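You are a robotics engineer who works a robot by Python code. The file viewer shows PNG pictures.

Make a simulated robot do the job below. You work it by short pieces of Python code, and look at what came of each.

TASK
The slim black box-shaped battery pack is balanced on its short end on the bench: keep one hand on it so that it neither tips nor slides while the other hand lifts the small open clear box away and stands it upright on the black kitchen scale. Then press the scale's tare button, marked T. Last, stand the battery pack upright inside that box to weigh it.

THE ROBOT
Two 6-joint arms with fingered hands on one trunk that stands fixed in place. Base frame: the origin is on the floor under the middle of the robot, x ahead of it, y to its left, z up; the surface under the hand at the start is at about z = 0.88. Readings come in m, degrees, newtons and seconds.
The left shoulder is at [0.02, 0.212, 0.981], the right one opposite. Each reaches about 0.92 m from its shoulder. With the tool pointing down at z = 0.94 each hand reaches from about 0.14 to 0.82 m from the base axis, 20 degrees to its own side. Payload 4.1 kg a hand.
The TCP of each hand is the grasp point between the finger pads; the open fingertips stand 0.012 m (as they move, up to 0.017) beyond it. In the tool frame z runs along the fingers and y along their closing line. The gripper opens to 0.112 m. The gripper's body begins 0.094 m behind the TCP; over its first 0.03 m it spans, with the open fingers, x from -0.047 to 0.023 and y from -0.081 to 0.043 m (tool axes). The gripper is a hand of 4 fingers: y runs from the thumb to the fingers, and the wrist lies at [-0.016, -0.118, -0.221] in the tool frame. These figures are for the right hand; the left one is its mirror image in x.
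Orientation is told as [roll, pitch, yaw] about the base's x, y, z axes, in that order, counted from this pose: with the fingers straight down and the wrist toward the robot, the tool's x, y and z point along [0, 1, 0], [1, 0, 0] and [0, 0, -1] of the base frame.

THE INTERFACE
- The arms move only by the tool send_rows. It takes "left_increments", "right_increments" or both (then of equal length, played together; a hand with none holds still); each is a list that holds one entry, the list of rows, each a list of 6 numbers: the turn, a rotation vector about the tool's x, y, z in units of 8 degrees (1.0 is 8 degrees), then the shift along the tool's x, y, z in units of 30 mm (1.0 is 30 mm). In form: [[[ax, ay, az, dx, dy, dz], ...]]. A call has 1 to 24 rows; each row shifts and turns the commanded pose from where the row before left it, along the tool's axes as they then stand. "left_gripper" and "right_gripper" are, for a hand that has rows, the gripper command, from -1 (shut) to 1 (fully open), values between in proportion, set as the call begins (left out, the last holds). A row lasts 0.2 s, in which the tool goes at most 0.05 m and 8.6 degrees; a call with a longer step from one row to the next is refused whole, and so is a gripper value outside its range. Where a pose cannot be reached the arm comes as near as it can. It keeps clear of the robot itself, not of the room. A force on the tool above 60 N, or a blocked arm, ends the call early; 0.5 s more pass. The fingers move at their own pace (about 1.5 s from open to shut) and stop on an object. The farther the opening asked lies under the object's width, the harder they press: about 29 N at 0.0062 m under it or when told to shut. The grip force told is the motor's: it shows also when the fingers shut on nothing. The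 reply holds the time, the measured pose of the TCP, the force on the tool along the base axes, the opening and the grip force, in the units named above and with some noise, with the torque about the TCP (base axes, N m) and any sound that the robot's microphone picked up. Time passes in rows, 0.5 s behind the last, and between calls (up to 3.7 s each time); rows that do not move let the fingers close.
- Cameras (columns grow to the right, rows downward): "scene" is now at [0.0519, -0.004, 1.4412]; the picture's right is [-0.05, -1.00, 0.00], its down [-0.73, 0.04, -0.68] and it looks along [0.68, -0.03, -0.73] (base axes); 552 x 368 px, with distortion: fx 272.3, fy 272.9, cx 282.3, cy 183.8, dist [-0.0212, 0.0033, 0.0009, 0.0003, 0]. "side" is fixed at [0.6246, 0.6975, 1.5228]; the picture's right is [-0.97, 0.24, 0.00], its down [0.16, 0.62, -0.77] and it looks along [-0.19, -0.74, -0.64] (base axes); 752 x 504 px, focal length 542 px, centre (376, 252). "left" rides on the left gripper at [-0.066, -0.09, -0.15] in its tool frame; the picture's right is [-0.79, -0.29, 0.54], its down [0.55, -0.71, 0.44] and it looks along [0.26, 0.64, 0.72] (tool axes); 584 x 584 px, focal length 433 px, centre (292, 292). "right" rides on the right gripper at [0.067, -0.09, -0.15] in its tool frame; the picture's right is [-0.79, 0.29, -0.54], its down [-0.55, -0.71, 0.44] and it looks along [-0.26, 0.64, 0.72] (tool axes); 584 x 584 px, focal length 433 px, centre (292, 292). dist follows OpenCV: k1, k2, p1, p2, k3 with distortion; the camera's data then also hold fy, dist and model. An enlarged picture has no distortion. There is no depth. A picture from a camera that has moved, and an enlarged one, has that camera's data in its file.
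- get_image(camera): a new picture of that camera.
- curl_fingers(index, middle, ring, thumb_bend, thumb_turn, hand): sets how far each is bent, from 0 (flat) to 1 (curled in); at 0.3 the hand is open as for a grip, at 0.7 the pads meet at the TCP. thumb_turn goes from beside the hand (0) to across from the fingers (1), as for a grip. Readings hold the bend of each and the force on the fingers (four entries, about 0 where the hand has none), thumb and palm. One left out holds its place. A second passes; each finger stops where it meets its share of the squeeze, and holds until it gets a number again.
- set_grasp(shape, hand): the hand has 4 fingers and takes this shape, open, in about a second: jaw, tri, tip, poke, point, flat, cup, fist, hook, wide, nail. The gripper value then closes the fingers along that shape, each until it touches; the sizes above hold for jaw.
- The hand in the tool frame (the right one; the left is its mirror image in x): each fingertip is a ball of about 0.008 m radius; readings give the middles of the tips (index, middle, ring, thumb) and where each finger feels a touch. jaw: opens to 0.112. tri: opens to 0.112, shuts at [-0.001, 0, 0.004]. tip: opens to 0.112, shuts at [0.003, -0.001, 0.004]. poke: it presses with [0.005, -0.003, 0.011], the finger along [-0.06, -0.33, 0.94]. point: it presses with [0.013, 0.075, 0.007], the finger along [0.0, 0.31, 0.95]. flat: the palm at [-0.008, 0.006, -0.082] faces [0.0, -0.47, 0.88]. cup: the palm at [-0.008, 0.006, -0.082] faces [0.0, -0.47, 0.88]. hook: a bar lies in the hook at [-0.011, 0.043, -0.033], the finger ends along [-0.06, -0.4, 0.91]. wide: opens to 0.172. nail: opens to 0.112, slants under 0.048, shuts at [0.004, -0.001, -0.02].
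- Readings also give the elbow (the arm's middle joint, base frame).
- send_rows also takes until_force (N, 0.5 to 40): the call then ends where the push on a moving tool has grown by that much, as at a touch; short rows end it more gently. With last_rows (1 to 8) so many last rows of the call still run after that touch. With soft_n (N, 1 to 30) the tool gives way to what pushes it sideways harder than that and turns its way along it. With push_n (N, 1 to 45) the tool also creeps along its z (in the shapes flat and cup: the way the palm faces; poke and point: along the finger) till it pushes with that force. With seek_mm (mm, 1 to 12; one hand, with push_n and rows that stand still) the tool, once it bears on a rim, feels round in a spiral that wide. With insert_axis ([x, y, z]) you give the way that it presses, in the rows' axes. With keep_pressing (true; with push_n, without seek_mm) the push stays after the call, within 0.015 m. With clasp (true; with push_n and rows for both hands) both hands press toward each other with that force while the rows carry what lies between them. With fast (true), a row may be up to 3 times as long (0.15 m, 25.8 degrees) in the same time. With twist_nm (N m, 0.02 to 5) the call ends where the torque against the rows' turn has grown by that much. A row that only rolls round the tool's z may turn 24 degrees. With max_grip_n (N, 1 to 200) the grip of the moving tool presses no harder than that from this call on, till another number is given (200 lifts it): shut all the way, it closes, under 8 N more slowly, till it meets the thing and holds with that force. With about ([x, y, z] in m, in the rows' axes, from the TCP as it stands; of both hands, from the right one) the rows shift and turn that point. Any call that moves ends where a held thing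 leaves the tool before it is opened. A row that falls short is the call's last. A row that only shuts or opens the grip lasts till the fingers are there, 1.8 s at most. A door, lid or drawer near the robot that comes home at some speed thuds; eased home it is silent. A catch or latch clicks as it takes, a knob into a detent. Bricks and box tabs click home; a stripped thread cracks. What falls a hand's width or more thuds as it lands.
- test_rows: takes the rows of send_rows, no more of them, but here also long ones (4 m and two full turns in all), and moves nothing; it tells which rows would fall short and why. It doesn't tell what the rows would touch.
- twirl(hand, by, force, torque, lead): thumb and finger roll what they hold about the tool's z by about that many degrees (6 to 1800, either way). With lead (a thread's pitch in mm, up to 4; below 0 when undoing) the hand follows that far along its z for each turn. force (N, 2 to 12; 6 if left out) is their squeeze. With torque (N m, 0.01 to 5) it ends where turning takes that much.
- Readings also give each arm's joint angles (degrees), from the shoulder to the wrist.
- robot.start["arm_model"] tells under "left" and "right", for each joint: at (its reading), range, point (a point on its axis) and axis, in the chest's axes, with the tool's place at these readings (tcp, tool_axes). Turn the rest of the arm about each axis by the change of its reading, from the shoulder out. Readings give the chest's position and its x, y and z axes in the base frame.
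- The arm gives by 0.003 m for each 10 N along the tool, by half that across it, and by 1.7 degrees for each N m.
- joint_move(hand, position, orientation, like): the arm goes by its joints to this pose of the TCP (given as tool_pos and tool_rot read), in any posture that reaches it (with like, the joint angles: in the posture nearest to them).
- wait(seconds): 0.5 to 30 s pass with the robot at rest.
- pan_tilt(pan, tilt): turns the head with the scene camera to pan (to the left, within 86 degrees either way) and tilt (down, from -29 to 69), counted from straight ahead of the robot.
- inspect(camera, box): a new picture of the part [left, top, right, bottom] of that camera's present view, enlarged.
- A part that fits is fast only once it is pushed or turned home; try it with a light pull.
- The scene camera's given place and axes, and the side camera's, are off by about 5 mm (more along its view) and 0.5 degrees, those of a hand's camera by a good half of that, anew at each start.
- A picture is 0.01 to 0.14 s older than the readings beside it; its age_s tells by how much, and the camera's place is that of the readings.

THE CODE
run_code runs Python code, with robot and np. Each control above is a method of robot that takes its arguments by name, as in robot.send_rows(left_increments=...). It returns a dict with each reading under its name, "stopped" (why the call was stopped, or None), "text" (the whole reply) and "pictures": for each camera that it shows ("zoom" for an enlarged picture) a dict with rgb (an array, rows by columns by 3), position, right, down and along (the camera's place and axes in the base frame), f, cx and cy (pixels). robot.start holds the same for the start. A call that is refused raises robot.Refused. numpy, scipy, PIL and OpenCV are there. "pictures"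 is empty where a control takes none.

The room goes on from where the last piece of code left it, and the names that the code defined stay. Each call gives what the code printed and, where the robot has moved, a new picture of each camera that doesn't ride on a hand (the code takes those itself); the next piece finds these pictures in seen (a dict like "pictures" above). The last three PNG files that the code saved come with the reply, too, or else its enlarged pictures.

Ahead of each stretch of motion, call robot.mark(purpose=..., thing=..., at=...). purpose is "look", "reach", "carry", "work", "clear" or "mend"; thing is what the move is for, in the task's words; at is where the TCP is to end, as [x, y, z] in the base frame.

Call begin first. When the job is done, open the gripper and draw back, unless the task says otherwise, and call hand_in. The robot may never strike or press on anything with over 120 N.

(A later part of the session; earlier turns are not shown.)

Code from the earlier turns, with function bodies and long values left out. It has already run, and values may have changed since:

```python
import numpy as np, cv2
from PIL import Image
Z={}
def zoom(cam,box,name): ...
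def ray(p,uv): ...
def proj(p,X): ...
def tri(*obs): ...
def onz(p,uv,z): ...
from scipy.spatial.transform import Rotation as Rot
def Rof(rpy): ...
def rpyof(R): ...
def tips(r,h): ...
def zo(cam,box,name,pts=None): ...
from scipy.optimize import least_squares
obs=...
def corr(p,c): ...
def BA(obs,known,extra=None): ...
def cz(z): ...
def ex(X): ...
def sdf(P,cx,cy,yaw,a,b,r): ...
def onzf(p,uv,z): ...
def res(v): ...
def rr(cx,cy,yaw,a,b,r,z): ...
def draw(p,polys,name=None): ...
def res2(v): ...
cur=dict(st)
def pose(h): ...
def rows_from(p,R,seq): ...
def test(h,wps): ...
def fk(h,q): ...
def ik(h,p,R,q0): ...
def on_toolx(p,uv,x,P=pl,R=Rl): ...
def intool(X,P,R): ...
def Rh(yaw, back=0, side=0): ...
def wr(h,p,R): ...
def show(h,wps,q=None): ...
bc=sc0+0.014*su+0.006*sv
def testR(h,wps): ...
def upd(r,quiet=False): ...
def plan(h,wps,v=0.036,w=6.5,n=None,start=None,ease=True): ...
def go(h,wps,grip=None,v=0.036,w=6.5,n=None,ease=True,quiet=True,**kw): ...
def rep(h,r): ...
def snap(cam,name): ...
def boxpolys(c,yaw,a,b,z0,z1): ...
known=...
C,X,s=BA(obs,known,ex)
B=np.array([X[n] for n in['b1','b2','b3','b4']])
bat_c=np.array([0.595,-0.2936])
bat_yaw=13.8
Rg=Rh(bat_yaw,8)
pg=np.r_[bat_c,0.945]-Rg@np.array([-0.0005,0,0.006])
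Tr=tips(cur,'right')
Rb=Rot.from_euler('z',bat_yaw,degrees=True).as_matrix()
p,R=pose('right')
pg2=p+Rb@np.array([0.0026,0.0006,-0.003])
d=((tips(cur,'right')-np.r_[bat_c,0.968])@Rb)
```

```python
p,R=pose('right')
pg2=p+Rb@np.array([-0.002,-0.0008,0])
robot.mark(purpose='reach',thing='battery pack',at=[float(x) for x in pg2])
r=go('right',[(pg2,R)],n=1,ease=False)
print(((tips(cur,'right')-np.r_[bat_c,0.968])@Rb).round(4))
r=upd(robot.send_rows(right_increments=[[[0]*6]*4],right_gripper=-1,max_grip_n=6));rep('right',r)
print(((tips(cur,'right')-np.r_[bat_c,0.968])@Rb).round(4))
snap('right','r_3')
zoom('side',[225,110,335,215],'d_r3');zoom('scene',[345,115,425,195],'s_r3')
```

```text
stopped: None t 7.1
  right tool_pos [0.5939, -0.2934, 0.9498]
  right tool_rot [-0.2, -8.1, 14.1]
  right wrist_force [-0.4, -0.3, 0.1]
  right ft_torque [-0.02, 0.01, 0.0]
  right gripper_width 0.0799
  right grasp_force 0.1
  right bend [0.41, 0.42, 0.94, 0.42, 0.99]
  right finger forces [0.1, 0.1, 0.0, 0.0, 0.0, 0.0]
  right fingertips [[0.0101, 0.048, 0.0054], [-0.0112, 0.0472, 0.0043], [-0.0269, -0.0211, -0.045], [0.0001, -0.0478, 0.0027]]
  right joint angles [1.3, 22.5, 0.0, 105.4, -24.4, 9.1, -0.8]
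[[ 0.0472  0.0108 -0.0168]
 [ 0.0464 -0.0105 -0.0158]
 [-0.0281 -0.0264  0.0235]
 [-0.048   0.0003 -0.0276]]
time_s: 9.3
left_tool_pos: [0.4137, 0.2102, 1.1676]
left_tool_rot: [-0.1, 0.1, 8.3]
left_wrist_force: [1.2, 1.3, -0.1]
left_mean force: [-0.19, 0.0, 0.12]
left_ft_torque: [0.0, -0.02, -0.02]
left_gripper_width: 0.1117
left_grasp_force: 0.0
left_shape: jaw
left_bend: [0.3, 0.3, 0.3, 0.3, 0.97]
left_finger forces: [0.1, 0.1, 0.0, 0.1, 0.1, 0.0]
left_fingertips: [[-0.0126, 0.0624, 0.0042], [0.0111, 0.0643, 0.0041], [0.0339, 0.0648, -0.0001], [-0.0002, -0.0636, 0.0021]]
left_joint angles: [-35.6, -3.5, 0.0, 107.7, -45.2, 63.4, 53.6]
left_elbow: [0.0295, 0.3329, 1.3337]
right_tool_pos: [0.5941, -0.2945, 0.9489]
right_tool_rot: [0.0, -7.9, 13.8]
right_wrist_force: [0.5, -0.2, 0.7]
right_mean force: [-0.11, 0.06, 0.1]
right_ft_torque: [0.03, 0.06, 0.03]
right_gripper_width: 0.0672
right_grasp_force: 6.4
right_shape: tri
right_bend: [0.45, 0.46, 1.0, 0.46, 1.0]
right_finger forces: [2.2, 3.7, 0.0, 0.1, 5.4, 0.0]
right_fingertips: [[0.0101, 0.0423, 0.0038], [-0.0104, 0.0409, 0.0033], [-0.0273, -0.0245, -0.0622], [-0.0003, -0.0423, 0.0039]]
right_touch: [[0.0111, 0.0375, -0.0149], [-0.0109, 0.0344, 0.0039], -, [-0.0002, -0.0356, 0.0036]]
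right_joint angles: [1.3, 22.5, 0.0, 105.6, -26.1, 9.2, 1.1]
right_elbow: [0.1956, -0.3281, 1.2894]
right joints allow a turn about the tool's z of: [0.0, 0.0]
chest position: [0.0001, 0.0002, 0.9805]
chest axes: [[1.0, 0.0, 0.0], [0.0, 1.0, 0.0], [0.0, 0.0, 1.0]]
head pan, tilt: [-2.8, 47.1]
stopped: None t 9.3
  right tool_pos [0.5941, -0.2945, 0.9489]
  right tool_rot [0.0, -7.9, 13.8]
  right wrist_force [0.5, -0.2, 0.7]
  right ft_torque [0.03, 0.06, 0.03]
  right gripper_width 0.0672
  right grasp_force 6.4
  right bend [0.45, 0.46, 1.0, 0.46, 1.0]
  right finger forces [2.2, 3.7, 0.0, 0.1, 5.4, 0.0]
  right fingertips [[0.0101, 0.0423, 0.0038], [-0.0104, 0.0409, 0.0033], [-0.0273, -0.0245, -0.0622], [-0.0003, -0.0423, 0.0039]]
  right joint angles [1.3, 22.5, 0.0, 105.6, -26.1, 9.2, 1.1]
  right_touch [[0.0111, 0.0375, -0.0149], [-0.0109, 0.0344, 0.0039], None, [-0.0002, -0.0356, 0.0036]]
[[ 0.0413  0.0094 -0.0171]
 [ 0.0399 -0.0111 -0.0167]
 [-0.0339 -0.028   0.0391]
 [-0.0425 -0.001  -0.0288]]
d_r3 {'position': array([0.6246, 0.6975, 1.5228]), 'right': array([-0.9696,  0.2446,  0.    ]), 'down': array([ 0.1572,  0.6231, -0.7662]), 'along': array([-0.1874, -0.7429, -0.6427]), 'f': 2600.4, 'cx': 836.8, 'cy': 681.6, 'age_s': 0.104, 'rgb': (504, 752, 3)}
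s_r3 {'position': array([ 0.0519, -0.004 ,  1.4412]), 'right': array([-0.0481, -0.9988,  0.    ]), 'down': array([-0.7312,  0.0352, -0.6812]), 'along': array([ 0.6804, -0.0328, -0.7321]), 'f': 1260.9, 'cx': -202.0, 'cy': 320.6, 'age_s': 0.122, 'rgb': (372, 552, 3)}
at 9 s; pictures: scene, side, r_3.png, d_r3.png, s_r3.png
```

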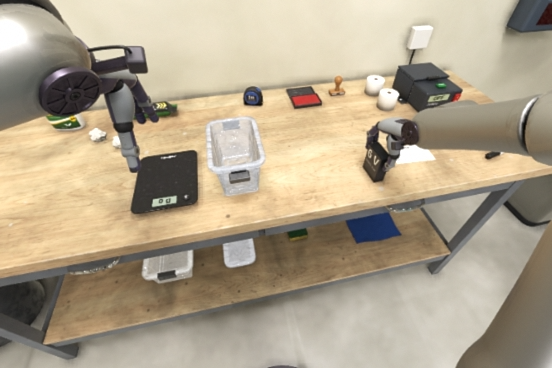

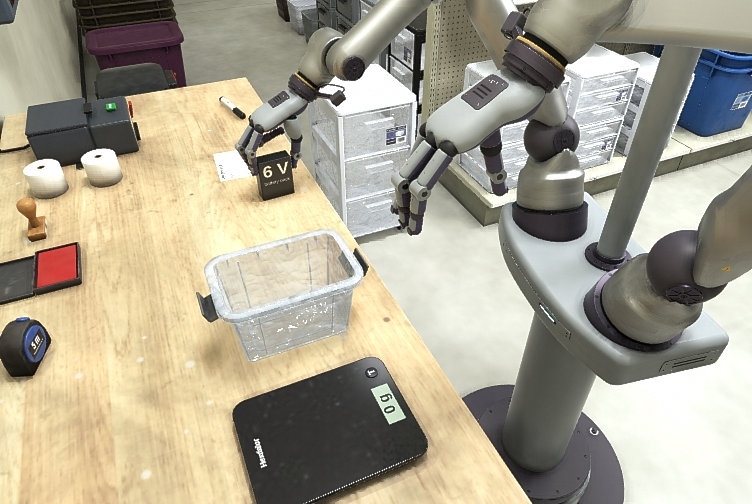

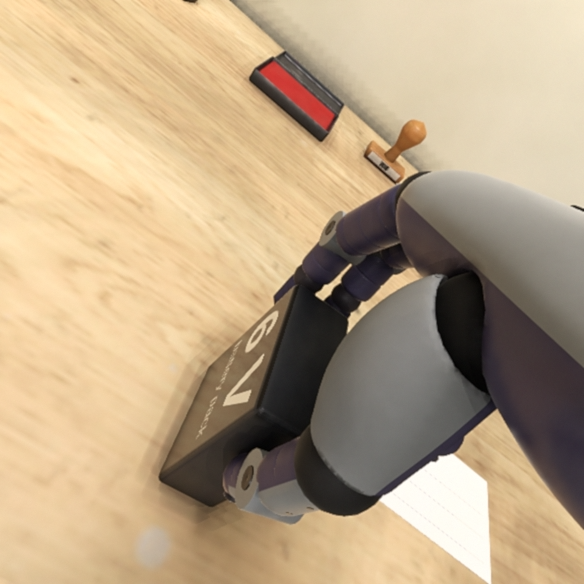

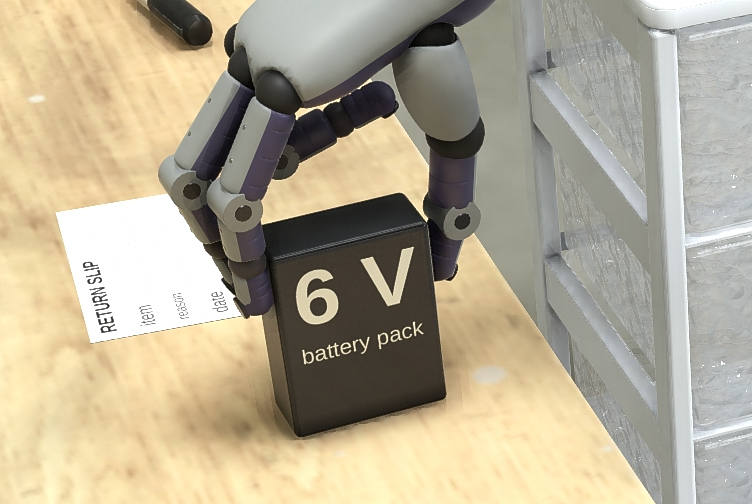

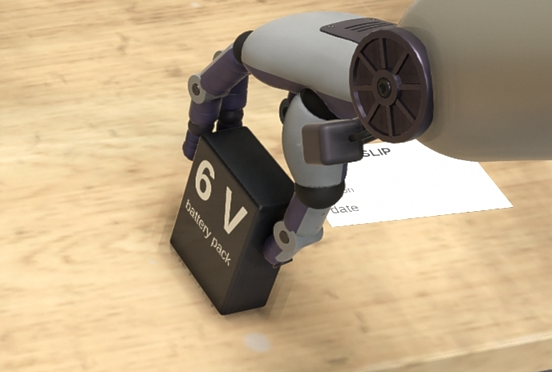

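```python
s=least_squares(res,[0.61,0.09,0.2,0.09,0.055,0.015,1.0],loss='soft_l1',f_scale=0.001);rim=s.x;print(rim.round(4),np.degrees(rim[2]))
s=least_squares(res2,[0.58,0.3,0.17,0.1,0.08,0.015],loss='soft_l1',f_scale=0.001);scl=s.x;print(scl.round(4),np.degrees(scl[2]))
box_c=rim[:2].copy();box_yaw=np.degrees(rim[2])
Rl_g=Rh(box_yaw-90,8)
robot.mark(purpose='reach',thing='small open clear box',at=[float(box_c[0]),float(box_c[1]),0.992])
r=upd(robot.set_grasp(shape='wide',hand='left'),True);rep('left',r)
ph=np.r_[box_c,0.99]-Rl_g[:,2]*0.05-Rl_g[:,0]*0.006
rows,seq=plan('left',[(ph+[-0.05,0.03,0.055],Rh(-55,6)),(ph,Rl_g)],w=7.5)
print(len(rows),robot.test_rows(left_increments=[rows])['text'])
```

```text
[0.6116 0.0946 0.1775 0.0915 0.0574 0.0169 1.0022] 10.169507430064897
[0.5898 0.2931 0.1741 0.1086 0.0841 0.0148] 9.978053546009741
stopped: None t 10.2
  left tool_pos [0.4137, 0.2101, 1.1677]
  left tool_rot [-0.1, 0.1, 8.3]
  left wrist_force [-0.2, 0.5, 0.5]
  left ft_torque [-0.01, 0.01, -0.02]
  left gripper_width 0.1639
  left grasp_force 0.1
  left bend [0.13, 0.14, 0.12, 0.0, 1.0]
  left finger forces [0.0, 0.1, 0.0, 0.1, 0.0, 0.0]
  left fingertips [[-0.0156, 0.0924, -0.0184], [0.0107, 0.0923, -0.0171], [0.0373, 0.0914, -0.0211], [0.0004, -0.0919, -0.017]]
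  left joint angles [-35.6, -3.5, 0.0, 107.7, -45.2, 63.4, 53.6]
  right_touch [[0.0108, 0.0381, -0.0151], [-0.0112, 0.0351, 0.0035], None, [0.0001, -0.0361, 0.0035]]
14 every row is in reach
left fingertips at the last pose, as now bent (base frame): [[0.605, 0.01, 1.071], [0.63, 0.014, 1.07], [0.656, 0.019, 1.074], [0.587, 0.193, 1.044]]
at 10 s; pictures: scene, side
```

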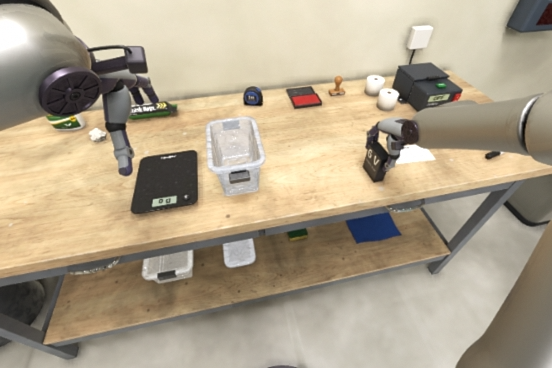

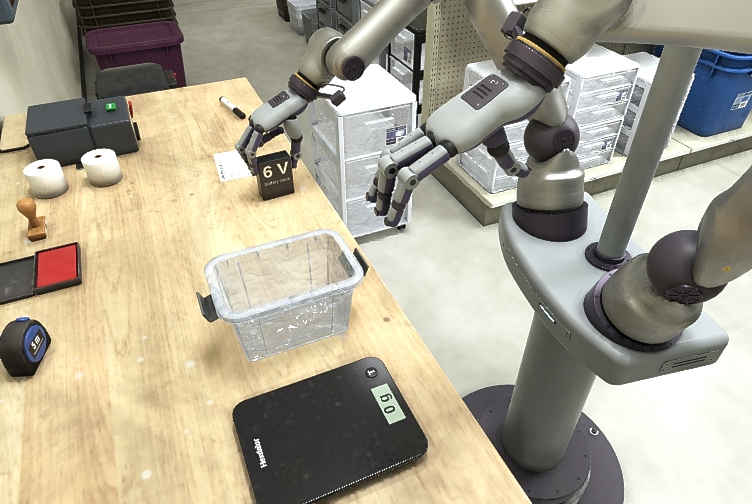

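```python
zoom('side',[360,95,545,235],'d_wide')
zoom('side',[190,265,280,335],'d_rim1')
zoom('side',[305,225,385,305],'d_rim2')
```

```text
d_wide {'position': array([0.6246, 0.6975, 1.5228]), 'right': array([-0.9696,  0.2446,  0.    ]), 'down': array([ 0.1572,  0.6231, -0.7662]), 'along': array([-0.1874, -0.7429, -0.6427]), 'f': 1950.3, 'cx': 100.6, 'cy': 565.2, 'age_s': 0.1, 'rgb': (504, 752, 3)}
d_rim1 {'position': array([0.6246, 0.6975, 1.5228]), 'right': array([-0.9696,  0.2446,  0.    ]), 'down': array([ 0.1572,  0.6231, -0.7662]), 'along': array([-0.1874, -0.7429, -0.6427]), 'f': 3900.6, 'cx': 1391.2, 'cy': -93.6, 'age_s': 0.1, 'rgb': (504, 752, 3)}
d_rim2 {'position': array([0.6246, 0.6975, 1.5228]), 'right': array([-0.9696,  0.2446,  0.    ]), 'down': array([ 0.1572,  0.6231, -0.7662]), 'along': array([-0.1874, -0.7429, -0.6427]), 'f': 3413.0, 'cx': 571.3, 'cy': 170.1, 'age_s': 0.1, 'rgb': (504, 752, 3)}
at 10 s; pictures: d_wide.png, d_rim1.png, d_rim2.png
```

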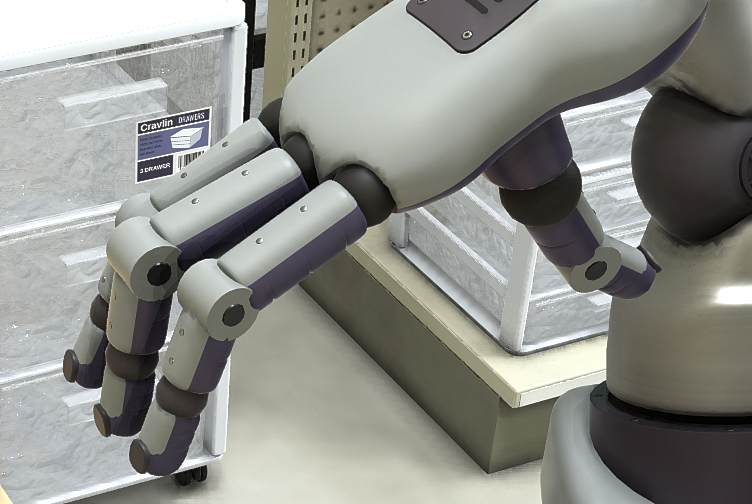

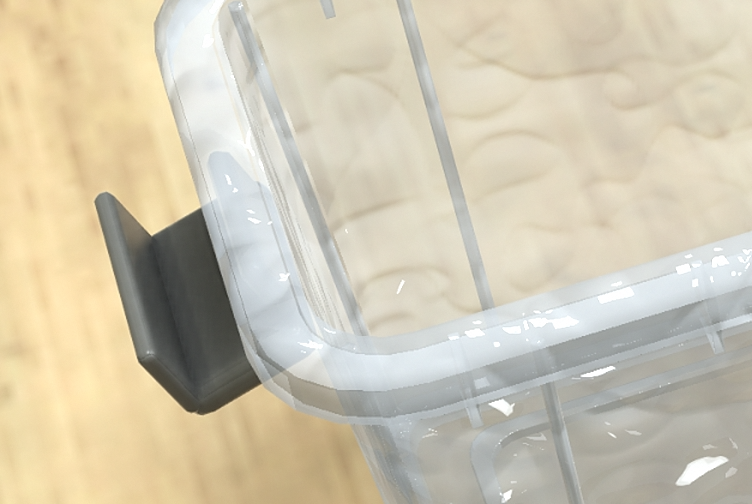

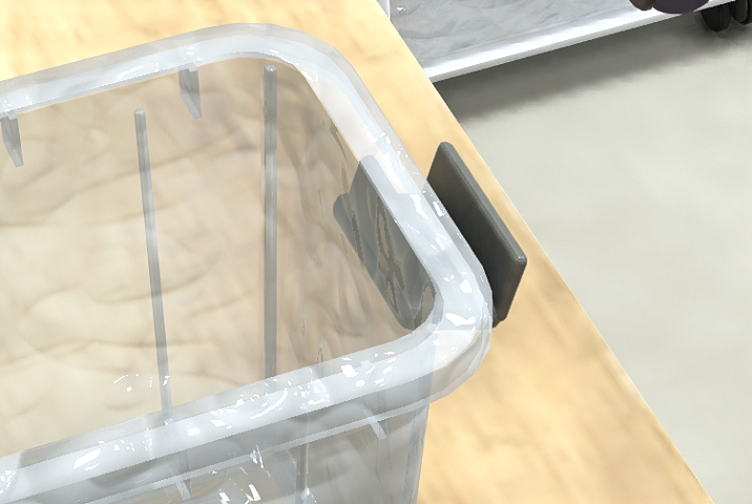

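```python
pl,Rl=pose('left');pr,Rr=pose('right')
print('wide')
for n,uv,x in [('thMCP',(540,190),0),('thIP',(596,270),0.011),('thtip',(632,277),0),('ringPIP',(233,316),0.046),('midPIP',(159,273),0.021),('ringMCP',(361,195),0.032)]:
    print(n,on_toolx(cz('d_wide'),uv,x,pl,Rl))
print('0.067')
for n,uv,x in [('thMCP',(453,135),0),('thIP',(461,220),0.011),('thtip',(440,262),0),('idxPIP',(243,213),0.022),('idxDIP',(249,262),0.011),('idxtip',(254,298),0.010),('midPIP',(192,190),0.0),('idxMCP',(277,90),0.014)]:
    print(n,on_toolx(cz('d_r3'),uv,x,pr,Rr))
print('0.09')
P2=np.array([0.5934,-0.2945,0.9526]);R2=Rof([-0.2,-8.1,14.1])
for n,uv,x in [('thMCP',(463,127),0),('thIP',(479,211),0.011),('thtip',(462,252),0),('idxPIP',(240,205),0.022),('idxtip',(230,296),0.010),('midPIP',(181,177),0.0)]:
    print(n,on_toolx(cz('d_r2'),uv,x,P2,R2))
Rbx=Rot.from_euler('z',box_yaw,degrees=True).as_matrix();b0=np.r_[box_c,0]
print('latch/rim in box frame')
for z,uv,yy in [('d_rim1',(143,358),0.025),('d_rim1',(100,196),-0.025),('d_rim1',(195,412),0.025),('d_rim2',(526,260),0.025),('d_rim2',(443,143),-0.025),('d_rim2',(497,326),0.025),('d_rim1',(520,360),0.069),('d_rim1',(525,388),0.070),('d_rim1',(515,322),0.0574)]:
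    o,d=ray(cz(z),uv);o=(o-b0)@Rbx;d=d@Rbx;print(z,uv,(o+d*(yy-o[1])/d[1]).round(4))
print((tri((cz('s_box'),(236,279)),(cz('d_rim2'),(526,260)))[0]-b0)@Rbx,(tri((cz('s_box'),(314,270)),(cz('d_rim2'),(443,143)))[0]-b0)@Rbx)
```

```text
wide
thMCP [ 0.     -0.0519 -0.0556]
thIP [ 0.011  -0.0702 -0.0288]
thtip [ 0.     -0.0942 -0.0144]
ringPIP [ 0.046   0.0757 -0.0679]
midPIP [ 0.021   0.0867 -0.0698]
ringMCP [ 0.032   0.0311 -0.088 ]
0.067
thMCP [-0.     -0.046  -0.0541]
thIP [ 0.011  -0.0467 -0.0199]
thtip [-0.     -0.0423  0.0051]
idxPIP [ 0.022   0.0518 -0.0405]
idxDIP [ 0.011   0.0461 -0.0121]
idxtip [0.01   0.0438 0.0055]
midPIP [ 0.      0.0659 -0.0417]
idxMCP [ 0.014   0.0349 -0.0883]
0.09
thMCP [ 0.     -0.0501 -0.0537]
thIP [ 0.011  -0.0545 -0.0195]
thtip [ 0.     -0.0523  0.0053]
idxPIP [ 0.022   0.0536 -0.0405]
idxtip [0.01   0.0543 0.0069]
midPIP [ 0.      0.0708 -0.0442]
latch/rim in box frame
d_rim1 (143, 358) [0.1248 0.025  0.9852]
d_rim1 (100, 196) [ 0.1245 -0.025   0.9833]
d_rim1 (195, 412) [0.1185 0.025  0.9676]
d_rim2 (526, 260) [-0.1212  0.025   0.9844]
d_rim2 (443, 143) [-0.1205 -0.025   0.9832]
d_rim2 (497, 326) [-0.1134  0.025   0.966 ]
d_rim1 (520, 360) [0.0618 0.069  0.9998]
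d_rim1 (525, 388) [0.062  0.07   0.9934]
d_rim1 (515, 322) [0.06   0.0574 0.9981]
[-0.12075676  0.02547603  0.9852    ] [-0.12079195 -0.02399496  0.9832    ]
at 10 s; pictures: none, as the robot has not moved
```

```python
robot.mark(purpose='reach',thing='small open clear box',at=[float(box_c[0]),float(box_c[1]+0.02),0.99])
r=upd(robot.curl_fingers(index=0.08,middle=0.08,ring=0.07,thumb_bend=0.22,hand='left'),True);rep('left',r)
zoom('side',[360,95,545,235],'d_wide2')
```

```text
stopped: None t 11.6
  left tool_pos [0.4137, 0.2101, 1.1676]
  left tool_rot [-0.1, 0.1, 8.3]
  left wrist_force [-0.1, -0.1, -0.1]
  left ft_torque [-0.03, -0.03, 0.02]
  left gripper_width 0.1485
  left grasp_force 0.0
  left bend [0.12, 0.18, 0.12, 0.2, 1.0]
  left finger forces [0.0, 0.0, 0.0, 0.0, 0.1, 0.0]
  left fingertips [[-0.0141, 0.0925, -0.0127], [0.0113, 0.0881, -0.0035], [0.0369, 0.092, -0.0138], [0.0191, -0.0682, -0.0012]]
  left joint angles [-35.6, -3.5, 0.0, 107.7, -45.2, 63.5, 53.6]
  right_touch [[0.0105, 0.0379, -0.0149], [-0.0103, 0.0353, 0.0036], None, [-0.0005, -0.0362, 0.0039]]
d_wide2 {'position': array([0.6246, 0.6975, 1.5228]), 'right': array([-0.9696,  0.2446,  0.    ]), 'down': array([ 0.1572,  0.6231, -0.7662]), 'along': array([-0.1874, -0.7429, -0.6427]), 'f': 1950.3, 'cx': 100.6, 'cy': 565.2, 'age_s': 0.127, 'rgb': (504, 752, 3)}
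at 12 s; pictures: scene, side, d_wide2.png
```

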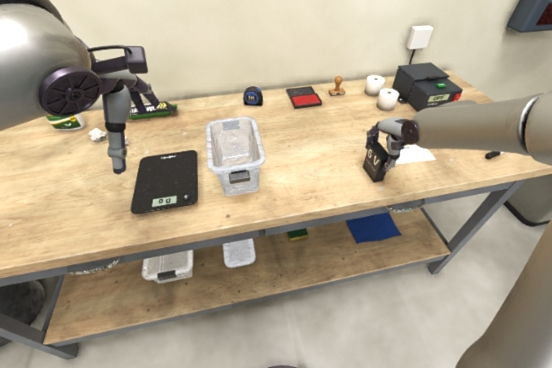

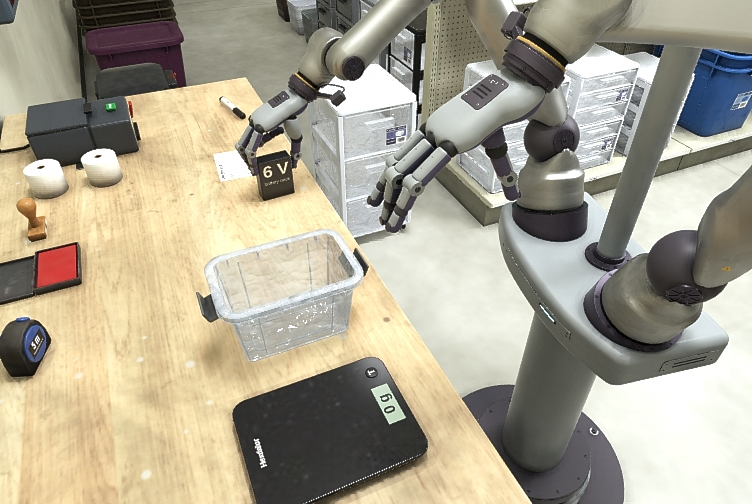

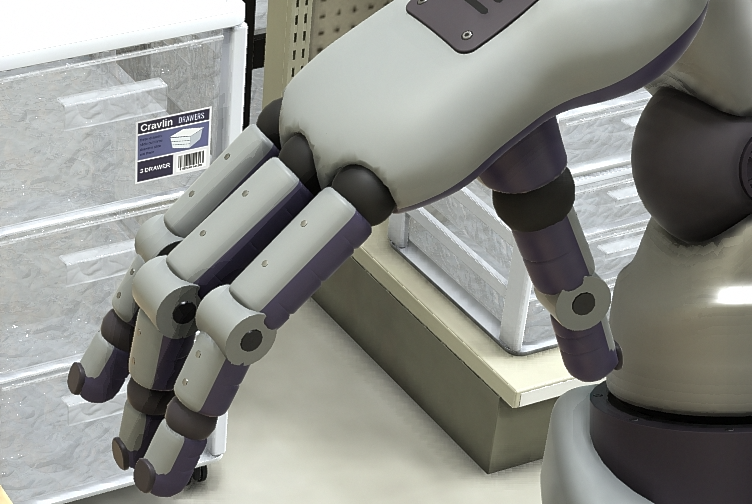

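```python
r=robot.get_image(camera='left');print(list(r.keys()));print(r['text'][:1500])
Z['l_1']=r['pictures']['left'];Image.fromarray(np.asarray(Z['l_1']['rgb']).astype(np.uint8)).save('l_1.png')
zoom('scene',[85,75,185,185],'s_wide2')
zoom('side',[360,95,545,235],'d_wide2')
for n,uv,x in [('thMCP',(534,197),0.010),('thIP',(583,303),0.028),('thtip',(590,355),0.019),('ringPIP',(251,339),0.046),('midPIP',(183,312),0.021),('ringDIP',(191,415),0.036),('midDIP',(150,397),0.011),('idxDIP',(122,328),-0.014)]:
    print(n,on_toolx(cz('d_wide2'),uv,x,pl,Rl))
```

```text
['stopped', 'text', 'taken', 'pictures']
taken
s_wide2 {'position': array([ 0.0519, -0.004 ,  1.4412]), 'right': array([-0.0481, -0.9988,  0.    ]), 'down': array([-0.7312,  0.0352, -0.6812]), 'along': array([ 0.6804, -0.0328, -0.7321]), 'f': 909.4, 'cx': 773.1, 'cy': 368.2, 'age_s': 0.112, 'rgb': (372, 552, 3)}
d_wide2 {'position': array([0.6246, 0.6975, 1.5228]), 'right': array([-0.9696,  0.2446,  0.    ]), 'down': array([ 0.1572,  0.6231, -0.7662]), 'along': array([-0.1874, -0.7429, -0.6427]), 'f': 1950.3, 'cx': 100.6, 'cy': 565.2, 'age_s': 0.127, 'rgb': (504, 752, 3)}
thMCP [ 0.01   -0.0427 -0.0603]
thIP [ 0.028  -0.054  -0.0304]
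thtip [ 0.019  -0.0678 -0.0021]
ringPIP [ 0.046   0.0698 -0.059 ]
midPIP [ 0.021   0.079  -0.0552]
ringDIP [ 0.036   0.0824 -0.0302]
midDIP [ 0.011   0.0842 -0.0208]
idxDIP [-0.014   0.0828 -0.0297]
at 12 s; pictures: l_1.png, s_wide2.png, d_wide2.png
```

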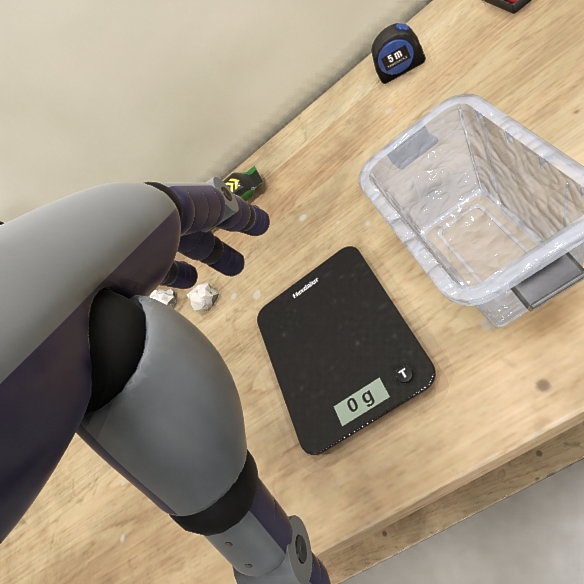

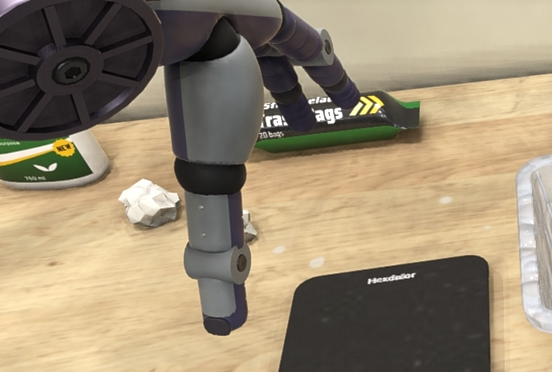

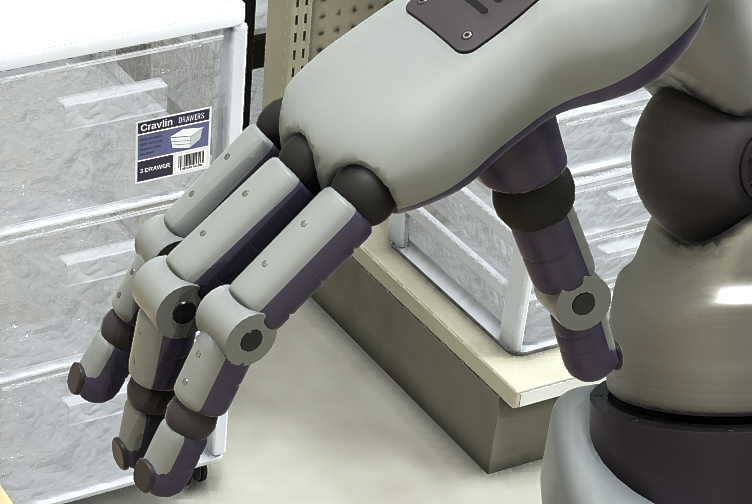

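```python
Rl_g=Rh(box_yaw-90,10)
wallpt=np.r_[box_c,0.965]+Rbx@np.array([0.001,0.0545,0])
pgl=wallpt-Rl_g@np.array([0.003,0,0.004])
ph=pgl-Rl_g[:,2]*0.07
rows,seq=plan('left',[(ph+[-0.05,0.02,0.05],Rh(-58,7)),(ph,Rl_g)],w=7.5)
print(pgl,ph,len(rows),robot.test_rows(left_increments=[rows])['text'])
Rpl=Rh(28-90,10)
pp=bc+Rot.from_euler('z',28,degrees=True).apply([0,0.0545,0.086])
show('left',[(ph,Rl_g),(pgl,Rl_g),(pgl+[0,0,0.045],Rl_g),(pp+[0,0,0.03],Rpl),(pp,Rpl),(pp-Rpl[:,2]*0.07,Rpl)])
robot.mark(purpose='reach',thing='small open clear box',at=[float(x) for x in pgl])
r=upd(robot.send_rows(left_increments=[rows],left_gripper=-0.4),True);rep('left',r)
snap('left','l_2')
zoom('side',[185,150,425,375],'d_l2')
```

```text
[0.59984392 0.14861948 0.96893923] [0.59769775 0.16058388 1.03787577] 14 every row is in reach
left fingertips at the last pose, as now bent (base frame): [[0.598, 0.071, 1.067], [0.623, 0.078, 1.057], [0.649, 0.079, 1.068], [0.604, 0.23, 1.028]]
left [0.598 0.161 1.038] [ -0. -10. -80.] [   7.   42.    0.   56. -152.  -78.   87.] cost 0.0 d 0.629
left [0.6   0.149 0.969] [ -0. -10. -80.] [   8.   43.    0.   69. -150.  -67.   79.] cost 0.0 d 0.605
left [0.6   0.149 1.014] [ -0. -10. -80.] [   6.   42.   -0.   61. -152.  -73.   85.] cost 0.0 d 0.62
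left [0.578 0.35  1.013] [  0. -10. -62.] [  26.   35.   -0.   63. -150.  -75.   82.] cost 0.0 d 0.617
left [0.578 0.35  0.983] [  0. -10. -62.] [  27.   35.   -0.   68. -149.  -71.   78.] cost 0.0 d 0.607
left [0.572 0.36  1.052] [  0. -10. -62.] [  26.   35.   -0.   54. -151.  -82.   86.] cost 0.0 d 0.633
stopped: None t 14.9
  left tool_pos [0.5975, 0.1616, 1.0386]
  left tool_rot [-0.1, -9.9, -79.9]
  left wrist_force [0.5, -0.2, 0.4]
  left ft_torque [0.01, -0.01, -0.02]
  left gripper_width 0.0513
  left grasp_force 0.1
  left bend [0.52, 0.52, 0.52, 0.52, 1.0]
  left finger forces [0.0, 0.1, 0.0, 0.0, 0.1, 0.1]
  left fingertips [[-0.0081, 0.0329, 0.0041], [0.0112, 0.0334, 0.0039], [0.0307, 0.034, -0.0003], [-0.0006, -0.0338, 0.0028]]
  left joint angles [-4.7, 44.2, 0.0, 40.8, 25.6, 85.2, -76.7]
  right_touch [[0.0114, 0.0388, -0.0149], [-0.0107, 0.0341, 0.0039], None, [-0.0001, -0.0367, 0.0039]]
d_l2 {'position': array([0.6246, 0.6975, 1.5228]), 'right': array([-0.9696,  0.2446,  0.    ]), 'down': array([ 0.1572,  0.6231, -0.7662]), 'along': array([-0.1874, -0.7429, -0.6427]), 'f': 1213.5, 'cx': 535.0, 'cy': 228.5, 'age_s': 0.112, 'rgb': (504, 752, 3)}
at 15 s; pictures: scene, side, l_2.png, d_l2.png
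```

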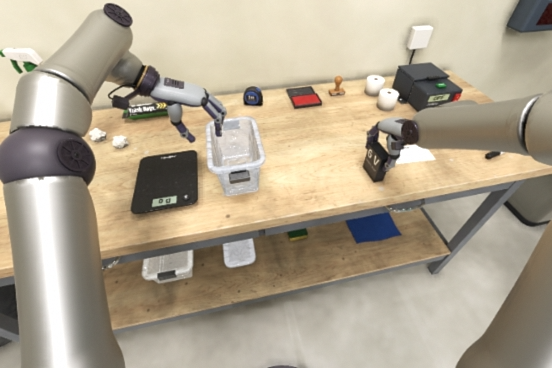

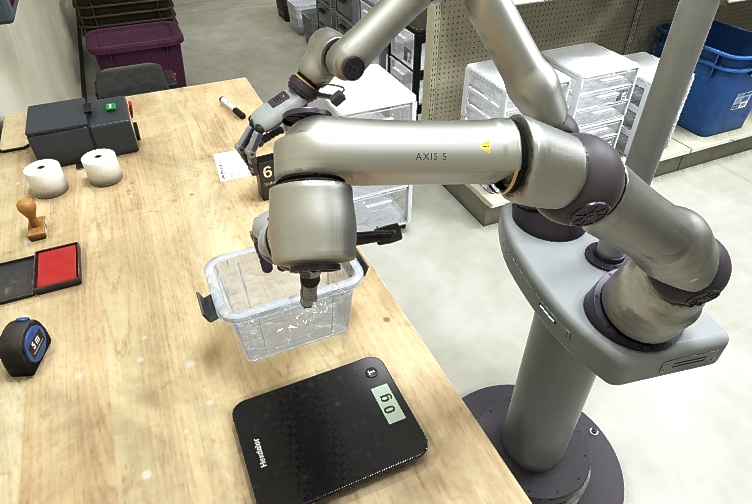

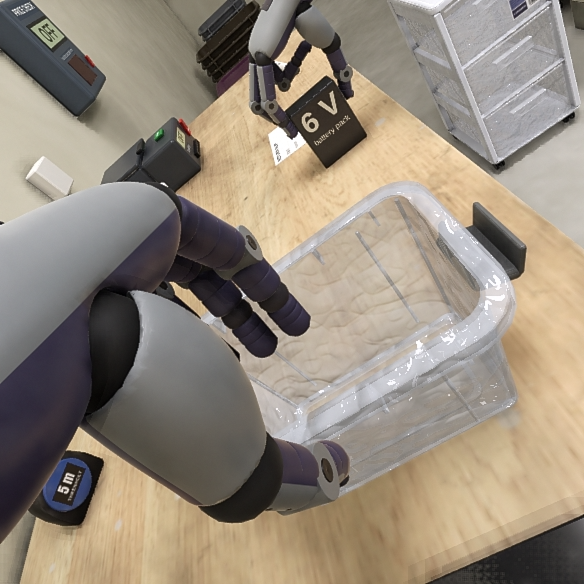

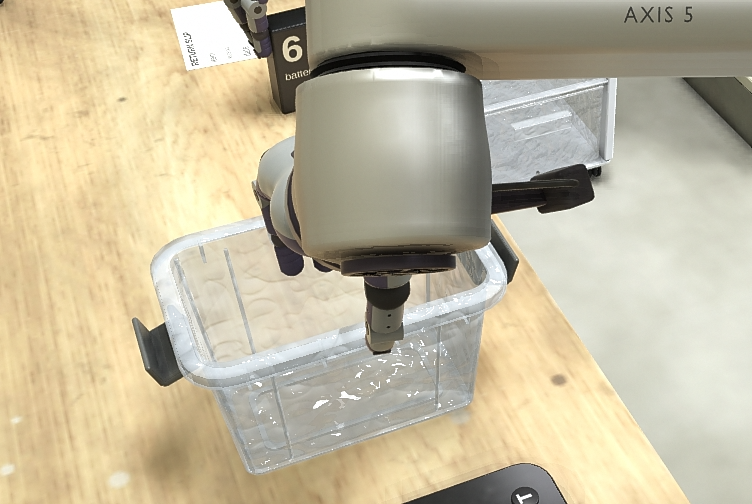

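```python
def boxmodel(c,yaw,z0=0.879,T=None):
    P=[rr(0,0,0,0.0915,0.0574,0.017,0.1215),rr(0,0,0,0.1035,0.069,0.028,0.1215),rr(0,0,0,0.104,0.070,0.028,0.112),rr(0,0,0,0.079,0.045,0.008,0)]
    for sx in(1,-1): P.append(np.array([[sx*0.123,0.025,0.105],[sx*0.123,-0.025,0.105],[sx*0.118,-0.025,0.087],[sx*0.118,0.025,0.087]]))
    Rm=Rot.from_euler('z',yaw,degrees=True).as_matrix() if T is None else T
    return [p@Rm.T+np.r_[c[:2],z0] for p in P]
zoom('left',[260,160,560,460],'l_2z')
draw(cz('l_2z'),boxmodel(box_c,box_yaw),'o_l2')
print(((tips(cur,'left')-b0)@Rbx).round(4))
```

```text
l_2z {'position': array([0.5124, 0.2615, 1.1711]), 'right': array([-0.814 ,  0.0484, -0.5788]), 'down': array([ 0.435 ,  0.711 , -0.5524]), 'along': array([ 0.3848, -0.7014, -0.5999]), 'f': 843.1, 'cx': 62.3, 'cy': 257.0, 'age_s': 0.108, 'rgb': (584, 584, 3)}
[[-0.0102  0.0353  1.0402]
 [ 0.0091  0.0348  1.0405]
 [ 0.0286  0.0349  1.0447]
 [-0.0026  0.1012  1.03  ]]
at 15 s; pictures: l_2z.png, o_l2.png
```

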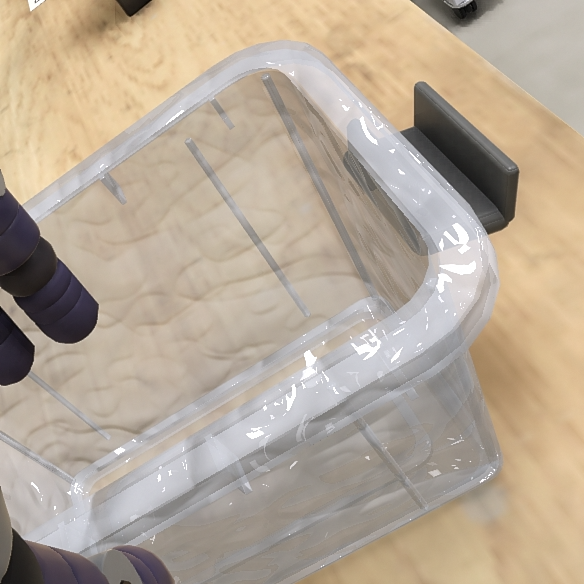

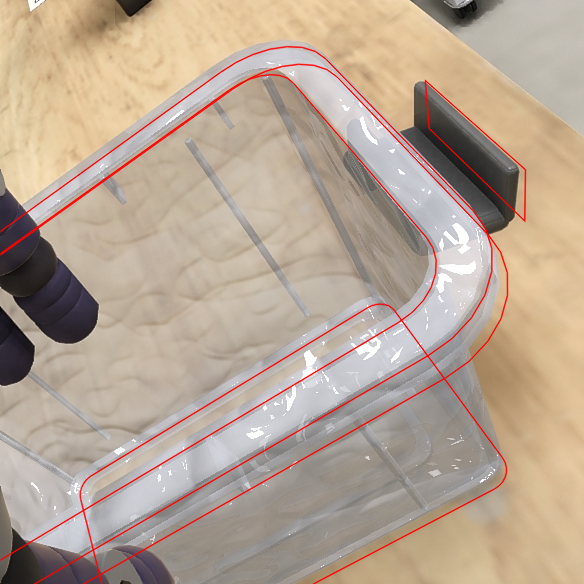

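```python
box_c=box_c+(Rbx@np.array([0.002,-0.0015,0]))[:2];b0=np.r_[box_c,0]
wallpt=np.r_[box_c,0.965]+Rbx@np.array([0.0,0.054,0])
pgl=wallpt-Rl_g@np.array([0.003,0,0.004])
robot.mark(purpose='reach',thing='small open clear box',at=[float(x) for x in pgl])
r=go('left',[(pgl,Rl_g)],v=0.018)
print(((tips(cur,'left')-b0)@Rbx).round(4))
if r['stopped'] is None and np.linalg.norm(r['left_wrist_force'])<3:
    r=upd(robot.send_rows(left_increments=[[[0]*6]*3],left_gripper=-1),True);rep('left',r);print(r.get('left_mean force'))
snap('left','l_3')
zoom('scene',[160,95,290,215],'s_l3')
draw(cz('s_l3'),boxmodel(box_c,box_yaw),'o_s3');
```

```text
stopped: None t 16.6
  left tool_pos [0.6013, 0.146, 0.9682]
  left tool_rot [0.3, -10.0, -80.1]
  left wrist_force [-0.7, -0.5, 0.5]
  left ft_torque [0.01, 0.0, 0.01]
  left gripper_width 0.0513
  left grasp_force 0.0
  left bend [0.52, 0.52, 0.52, 0.52, 1.0]
  left finger forces [0.1, 0.0, 0.0, 0.1, 0.1, 0.1]
  left fingertips [[-0.0081, 0.0329, 0.0041], [0.0112, 0.0334, 0.0039], [0.0307, 0.034, -0.0003], [-0.0006, -0.0338, 0.0028]]
  left joint angles [-3.5, 44.8, 0.0, 53.8, 26.9, 73.2, -84.1]
  right_touch [[0.0114, 0.037, -0.0148], [-0.0104, 0.0347, 0.0045], None, [-0.0001, -0.0356, 0.0046]]
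[[-0.0113  0.0208  0.9698]
 [ 0.008   0.0202  0.9702]
 [ 0.0275  0.0203  0.9746]
 [-0.0035  0.0867  0.9596]]
stopped: None t 19.3
  left tool_pos [0.6014, 0.1457, 0.9685]
  left tool_rot [0.4, -10.2, -80.2]
  left wrist_force [-0.3, -0.5, 0.3]
  left ft_torque [-0.08, -0.14, -0.02]
  left gripper_width 0.0002
  left grasp_force 29.0
  left bend [0.71, 0.71, 0.71, 0.69, 1.0]
  left finger forces [14.7, 9.1, 3.6, 0.0, 27.6, 0.1]
  left fingertips [[-0.0069, 0.0061, 0.0044], [0.0121, 0.0051, 0.0038], [0.0288, 0.0041, -0.0006], [-0.0012, -0.0079, 0.0022]]
  left joint angles [-3.5, 44.8, 0.0, 53.8, 27.1, 73.2, -84.3]
  left_touch [[-0.0071, 0.0006, 0.0027], [0.0108, 0.0001, 0.0037], [0.0283, -0.0022, -0.0008], [0.0001, -0.0023, 0.0026]]
  right_touch [[0.0107, 0.0381, -0.015], [-0.0112, 0.0345, 0.0039], None, [-0.0005, -0.0347, 0.005]]
[-0.12, 0.01, 0.14]
s_l3 {'position': array([ 0.0519, -0.004 ,  1.4412]), 'right': array([-0.0482, -0.9988,  0.    ]), 'down': array([-0.7312,  0.0353, -0.6813]), 'along': array([ 0.6805, -0.0328, -0.732 ]), 'f': 840.6, 'cx': 454.3, 'cy': 275.7, 'age_s': 0.11, 'rgb': (372, 552, 3)}
at 19 s; pictures: scene, side, l_3.png, s_l3.png, o_s3.png
```

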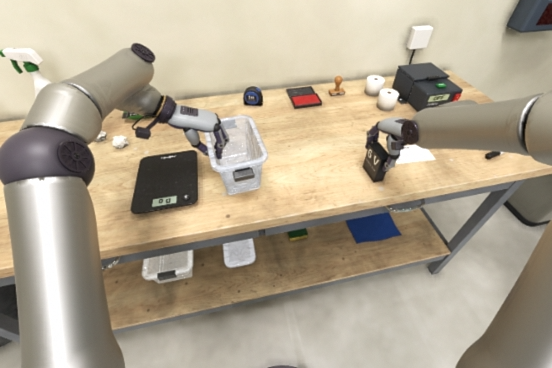

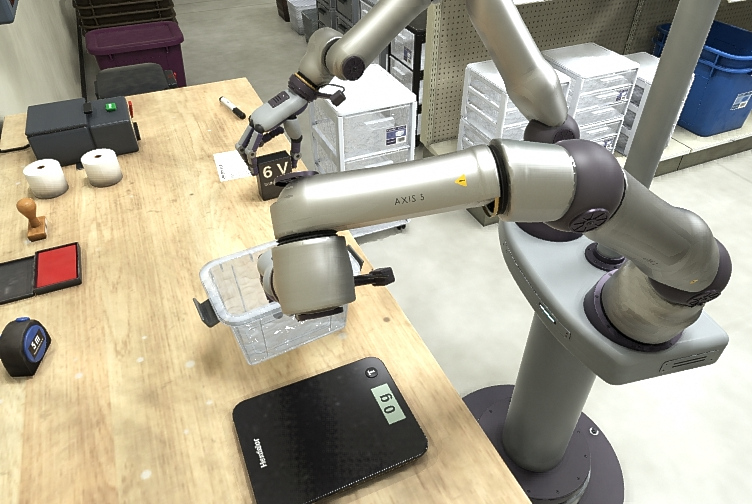

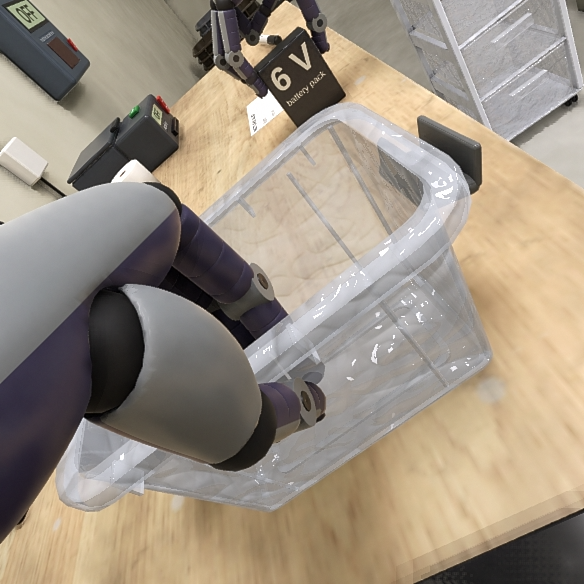

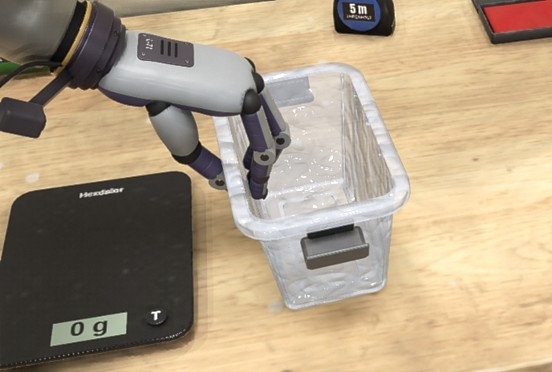

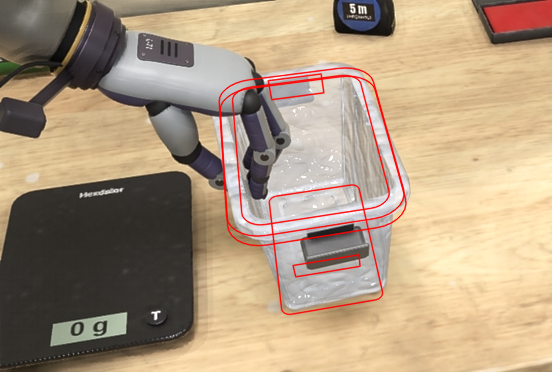

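```python
zoom('left',[230,90,520,380],'l_3z')
zoom('side',[180,240,380,375],'d_l3')
zoom('scene',[200,110,290,200],'s_l3z')
K={}
K['nlL']=tri((cz('l_2z'),(518,168)),(cz('s_box'),(236,279)),(cz('d_rim2'),(526,260)))
K['nlR']=tri((cz('l_2z'),(418,83)),(cz('s_box'),(314,270)),(cz('d_rim2'),(443,143)))
K['bNL']=tri((cz('l_2z'),(497,476)),(cz('s_box'),(226,336)),(cz('d_box'),(574,366)),(cz('l_box'),(392,555)))
K['bNR']=tri((cz('s_box'),(343,320)),(cz('r_box'),(106,553)))
K['ribR']=tri((cz('l_2z'),(189,141)),(cz('d_box'),(447,88)),(cz('l_box'),(547,230)))
K['ribLb']=tri((cz('l_2z'),(428,511)),(cz('d_box'),(524,374)))
for k in K: print(k,K[k],((K[k][0]-b0)@Rbx).round(4))
print(((onz(cz('d_box'),(266,462),0.880)-b0)@Rbx).round(4))
```

```text
l_3z {'position': array([0.5147, 0.2485, 1.0983]), 'right': array([-0.8086,  0.0468, -0.5866]), 'down': array([ 0.4402,  0.7097, -0.55  ]), 'along': array([ 0.3905, -0.703 , -0.5944]), 'f': 872.1, 'cx': 124.9, 'cy': 406.8, 'age_s': 0.121, 'rgb': (584, 584, 3)}
d_l3 {'position': array([0.6246, 0.6975, 1.5228]), 'right': array([-0.9696,  0.2446,  0.    ]), 'down': array([ 0.1572,  0.6231, -0.7662]), 'along': array([-0.1874, -0.7429, -0.6427]), 'f': 2022.5, 'cx': 734.4, 'cy': 44.8, 'age_s': 0.125, 'rgb': (504, 752, 3)}
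s_l3z {'position': array([ 0.0519, -0.004 ,  1.4412]), 'right': array([-0.0482, -0.9988,  0.    ]), 'down': array([-0.7312,  0.0353, -0.6813]), 'along': array([ 0.6805, -0.0328, -0.732 ]), 'f': 1123.9, 'cx': 430.7, 'cy': 305.3, 'age_s': 0.11, 'rgb': (372, 552, 3)}
nlL (array([0.4879, 0.0982, 0.9856]), [0.0006, 0.0003, 0.0007]) [-0.1231  0.0268  0.9856]
nlR (array([0.4968, 0.0494, 0.9838]), [0.001, 0.0012, 0.0006]) [-0.1229 -0.0228  0.9838]
bNL (array([0.5301, 0.1244, 0.8812]), [0.001, 0.0008, 0.0015, 0.0003]) [-0.0769  0.0452  0.8812]
bNR (array([0.5494, 0.0397, 0.8732]), [0.0002, 0.0002]) [-0.0729 -0.0416  0.8732]
ribR (array([0.5691, 0.0295, 0.9924]), [0.0007, 0.0006, 0.0002]) [-0.0553 -0.0551  0.9924]
ribLb (array([0.5548, 0.1306, 0.8875]), [0.0001, 0.0001]) [-0.0515  0.0469  0.8875]
[0.0772 0.0421 0.88  ]
at 19 s; pictures: l_3z.png, d_l3.png, s_l3z.png
```

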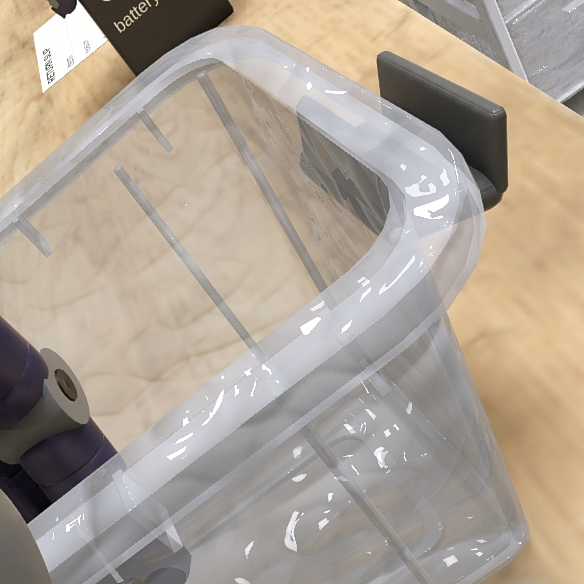

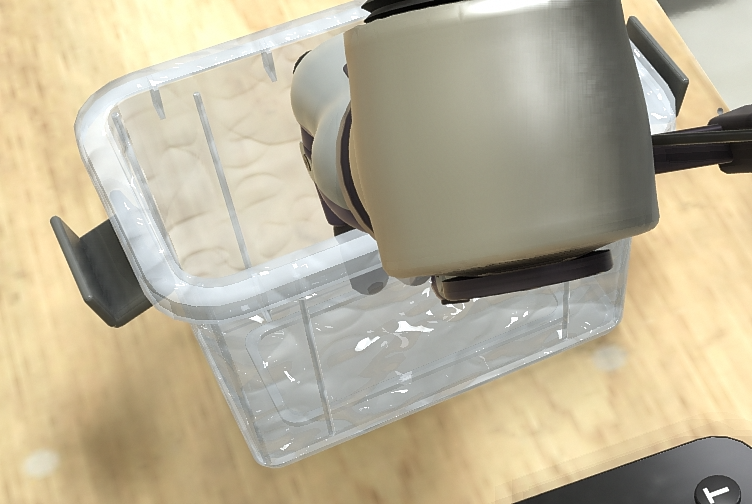

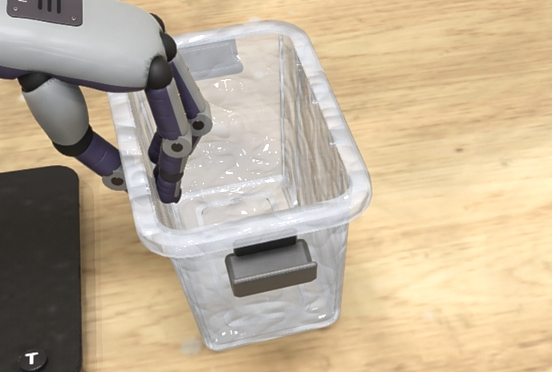

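```python
KP={'nlL':[-0.1231,0.0255,0.1058],'nlR':[-0.1229,-0.0238,0.1055],'flL':[0.1228,0.0255,0.1056],'flR':[0.1225,-0.0238,0.1050],
    'bNL':[-0.0769,0.0445,0.002],'bNR':[-0.0765,-0.043,0.001],'bFL':[0.0772,0.0435,0.001],'ribR':[-0.0553,-0.0551,0.1134],'ribLb':[-0.0515,0.0469,0.0085]}
def fitbox(ob,x0):
    def f(v):
        Rm=Rot.from_euler('xyz',v[3:],degrees=True).as_matrix()
        return np.concatenate([(proj(cz(z),Rm@KP[k]+v[:3])-uv)/Z[z]['f']*np.linalg.norm(Z[z]['position']-v[:3])*1000 for k,z,uv in ob])
    s=least_squares(f,x0,x_scale=[.001]*3+[1]*3);print('box pose',s.x.round(4),'res mm',s.fun.round(1));return s.x
ob=[('nlL','l_3z',(505,111)),('nlR','l_3z',(380,53)),('bNL','l_3z',(524,541)),('ribR','l_3z',(119,169)),
    ('nlL','d_l3',(688,83)),('nlR','d_l3',(631,17)),('flL','d_l3',(84,299)),('flR','d_l3',(54,218)),('bNL','d_l3',(618,325)),('bFL','d_l3',(266,465)),
    ('nlL','s_l3z',(235,283)),('nlR','s_l3z',(316,264)),('bNL','s_l3z',(211,350)),('bNR','s_l3z',(336,324))]
bp=fitbox(ob,[*box_c,0.879,0,0,10])
print(((np.array([bp[0],bp[1],0])-b0)@Rbx).round(4))
```

```text
box pose [ 0.6183  0.0941  0.8777  0.5278  0.2027 14.763 ] res mm [-2.2 -0.9  0.2 -1.2  0.   1.7 -0.1 -1.4 -0.1 -0.1  0.8  0.2  0.5  0.1
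 -0.9 -0.6 -0.3  1.8  0.5  2.2 -1.7  0.4  1.1  1.2 -0.5  0.8  2.6 -1. ]
[ 0.0046 -0.0002  0.    ]
at 19 s; pictures: none, as the robot has not moved
```

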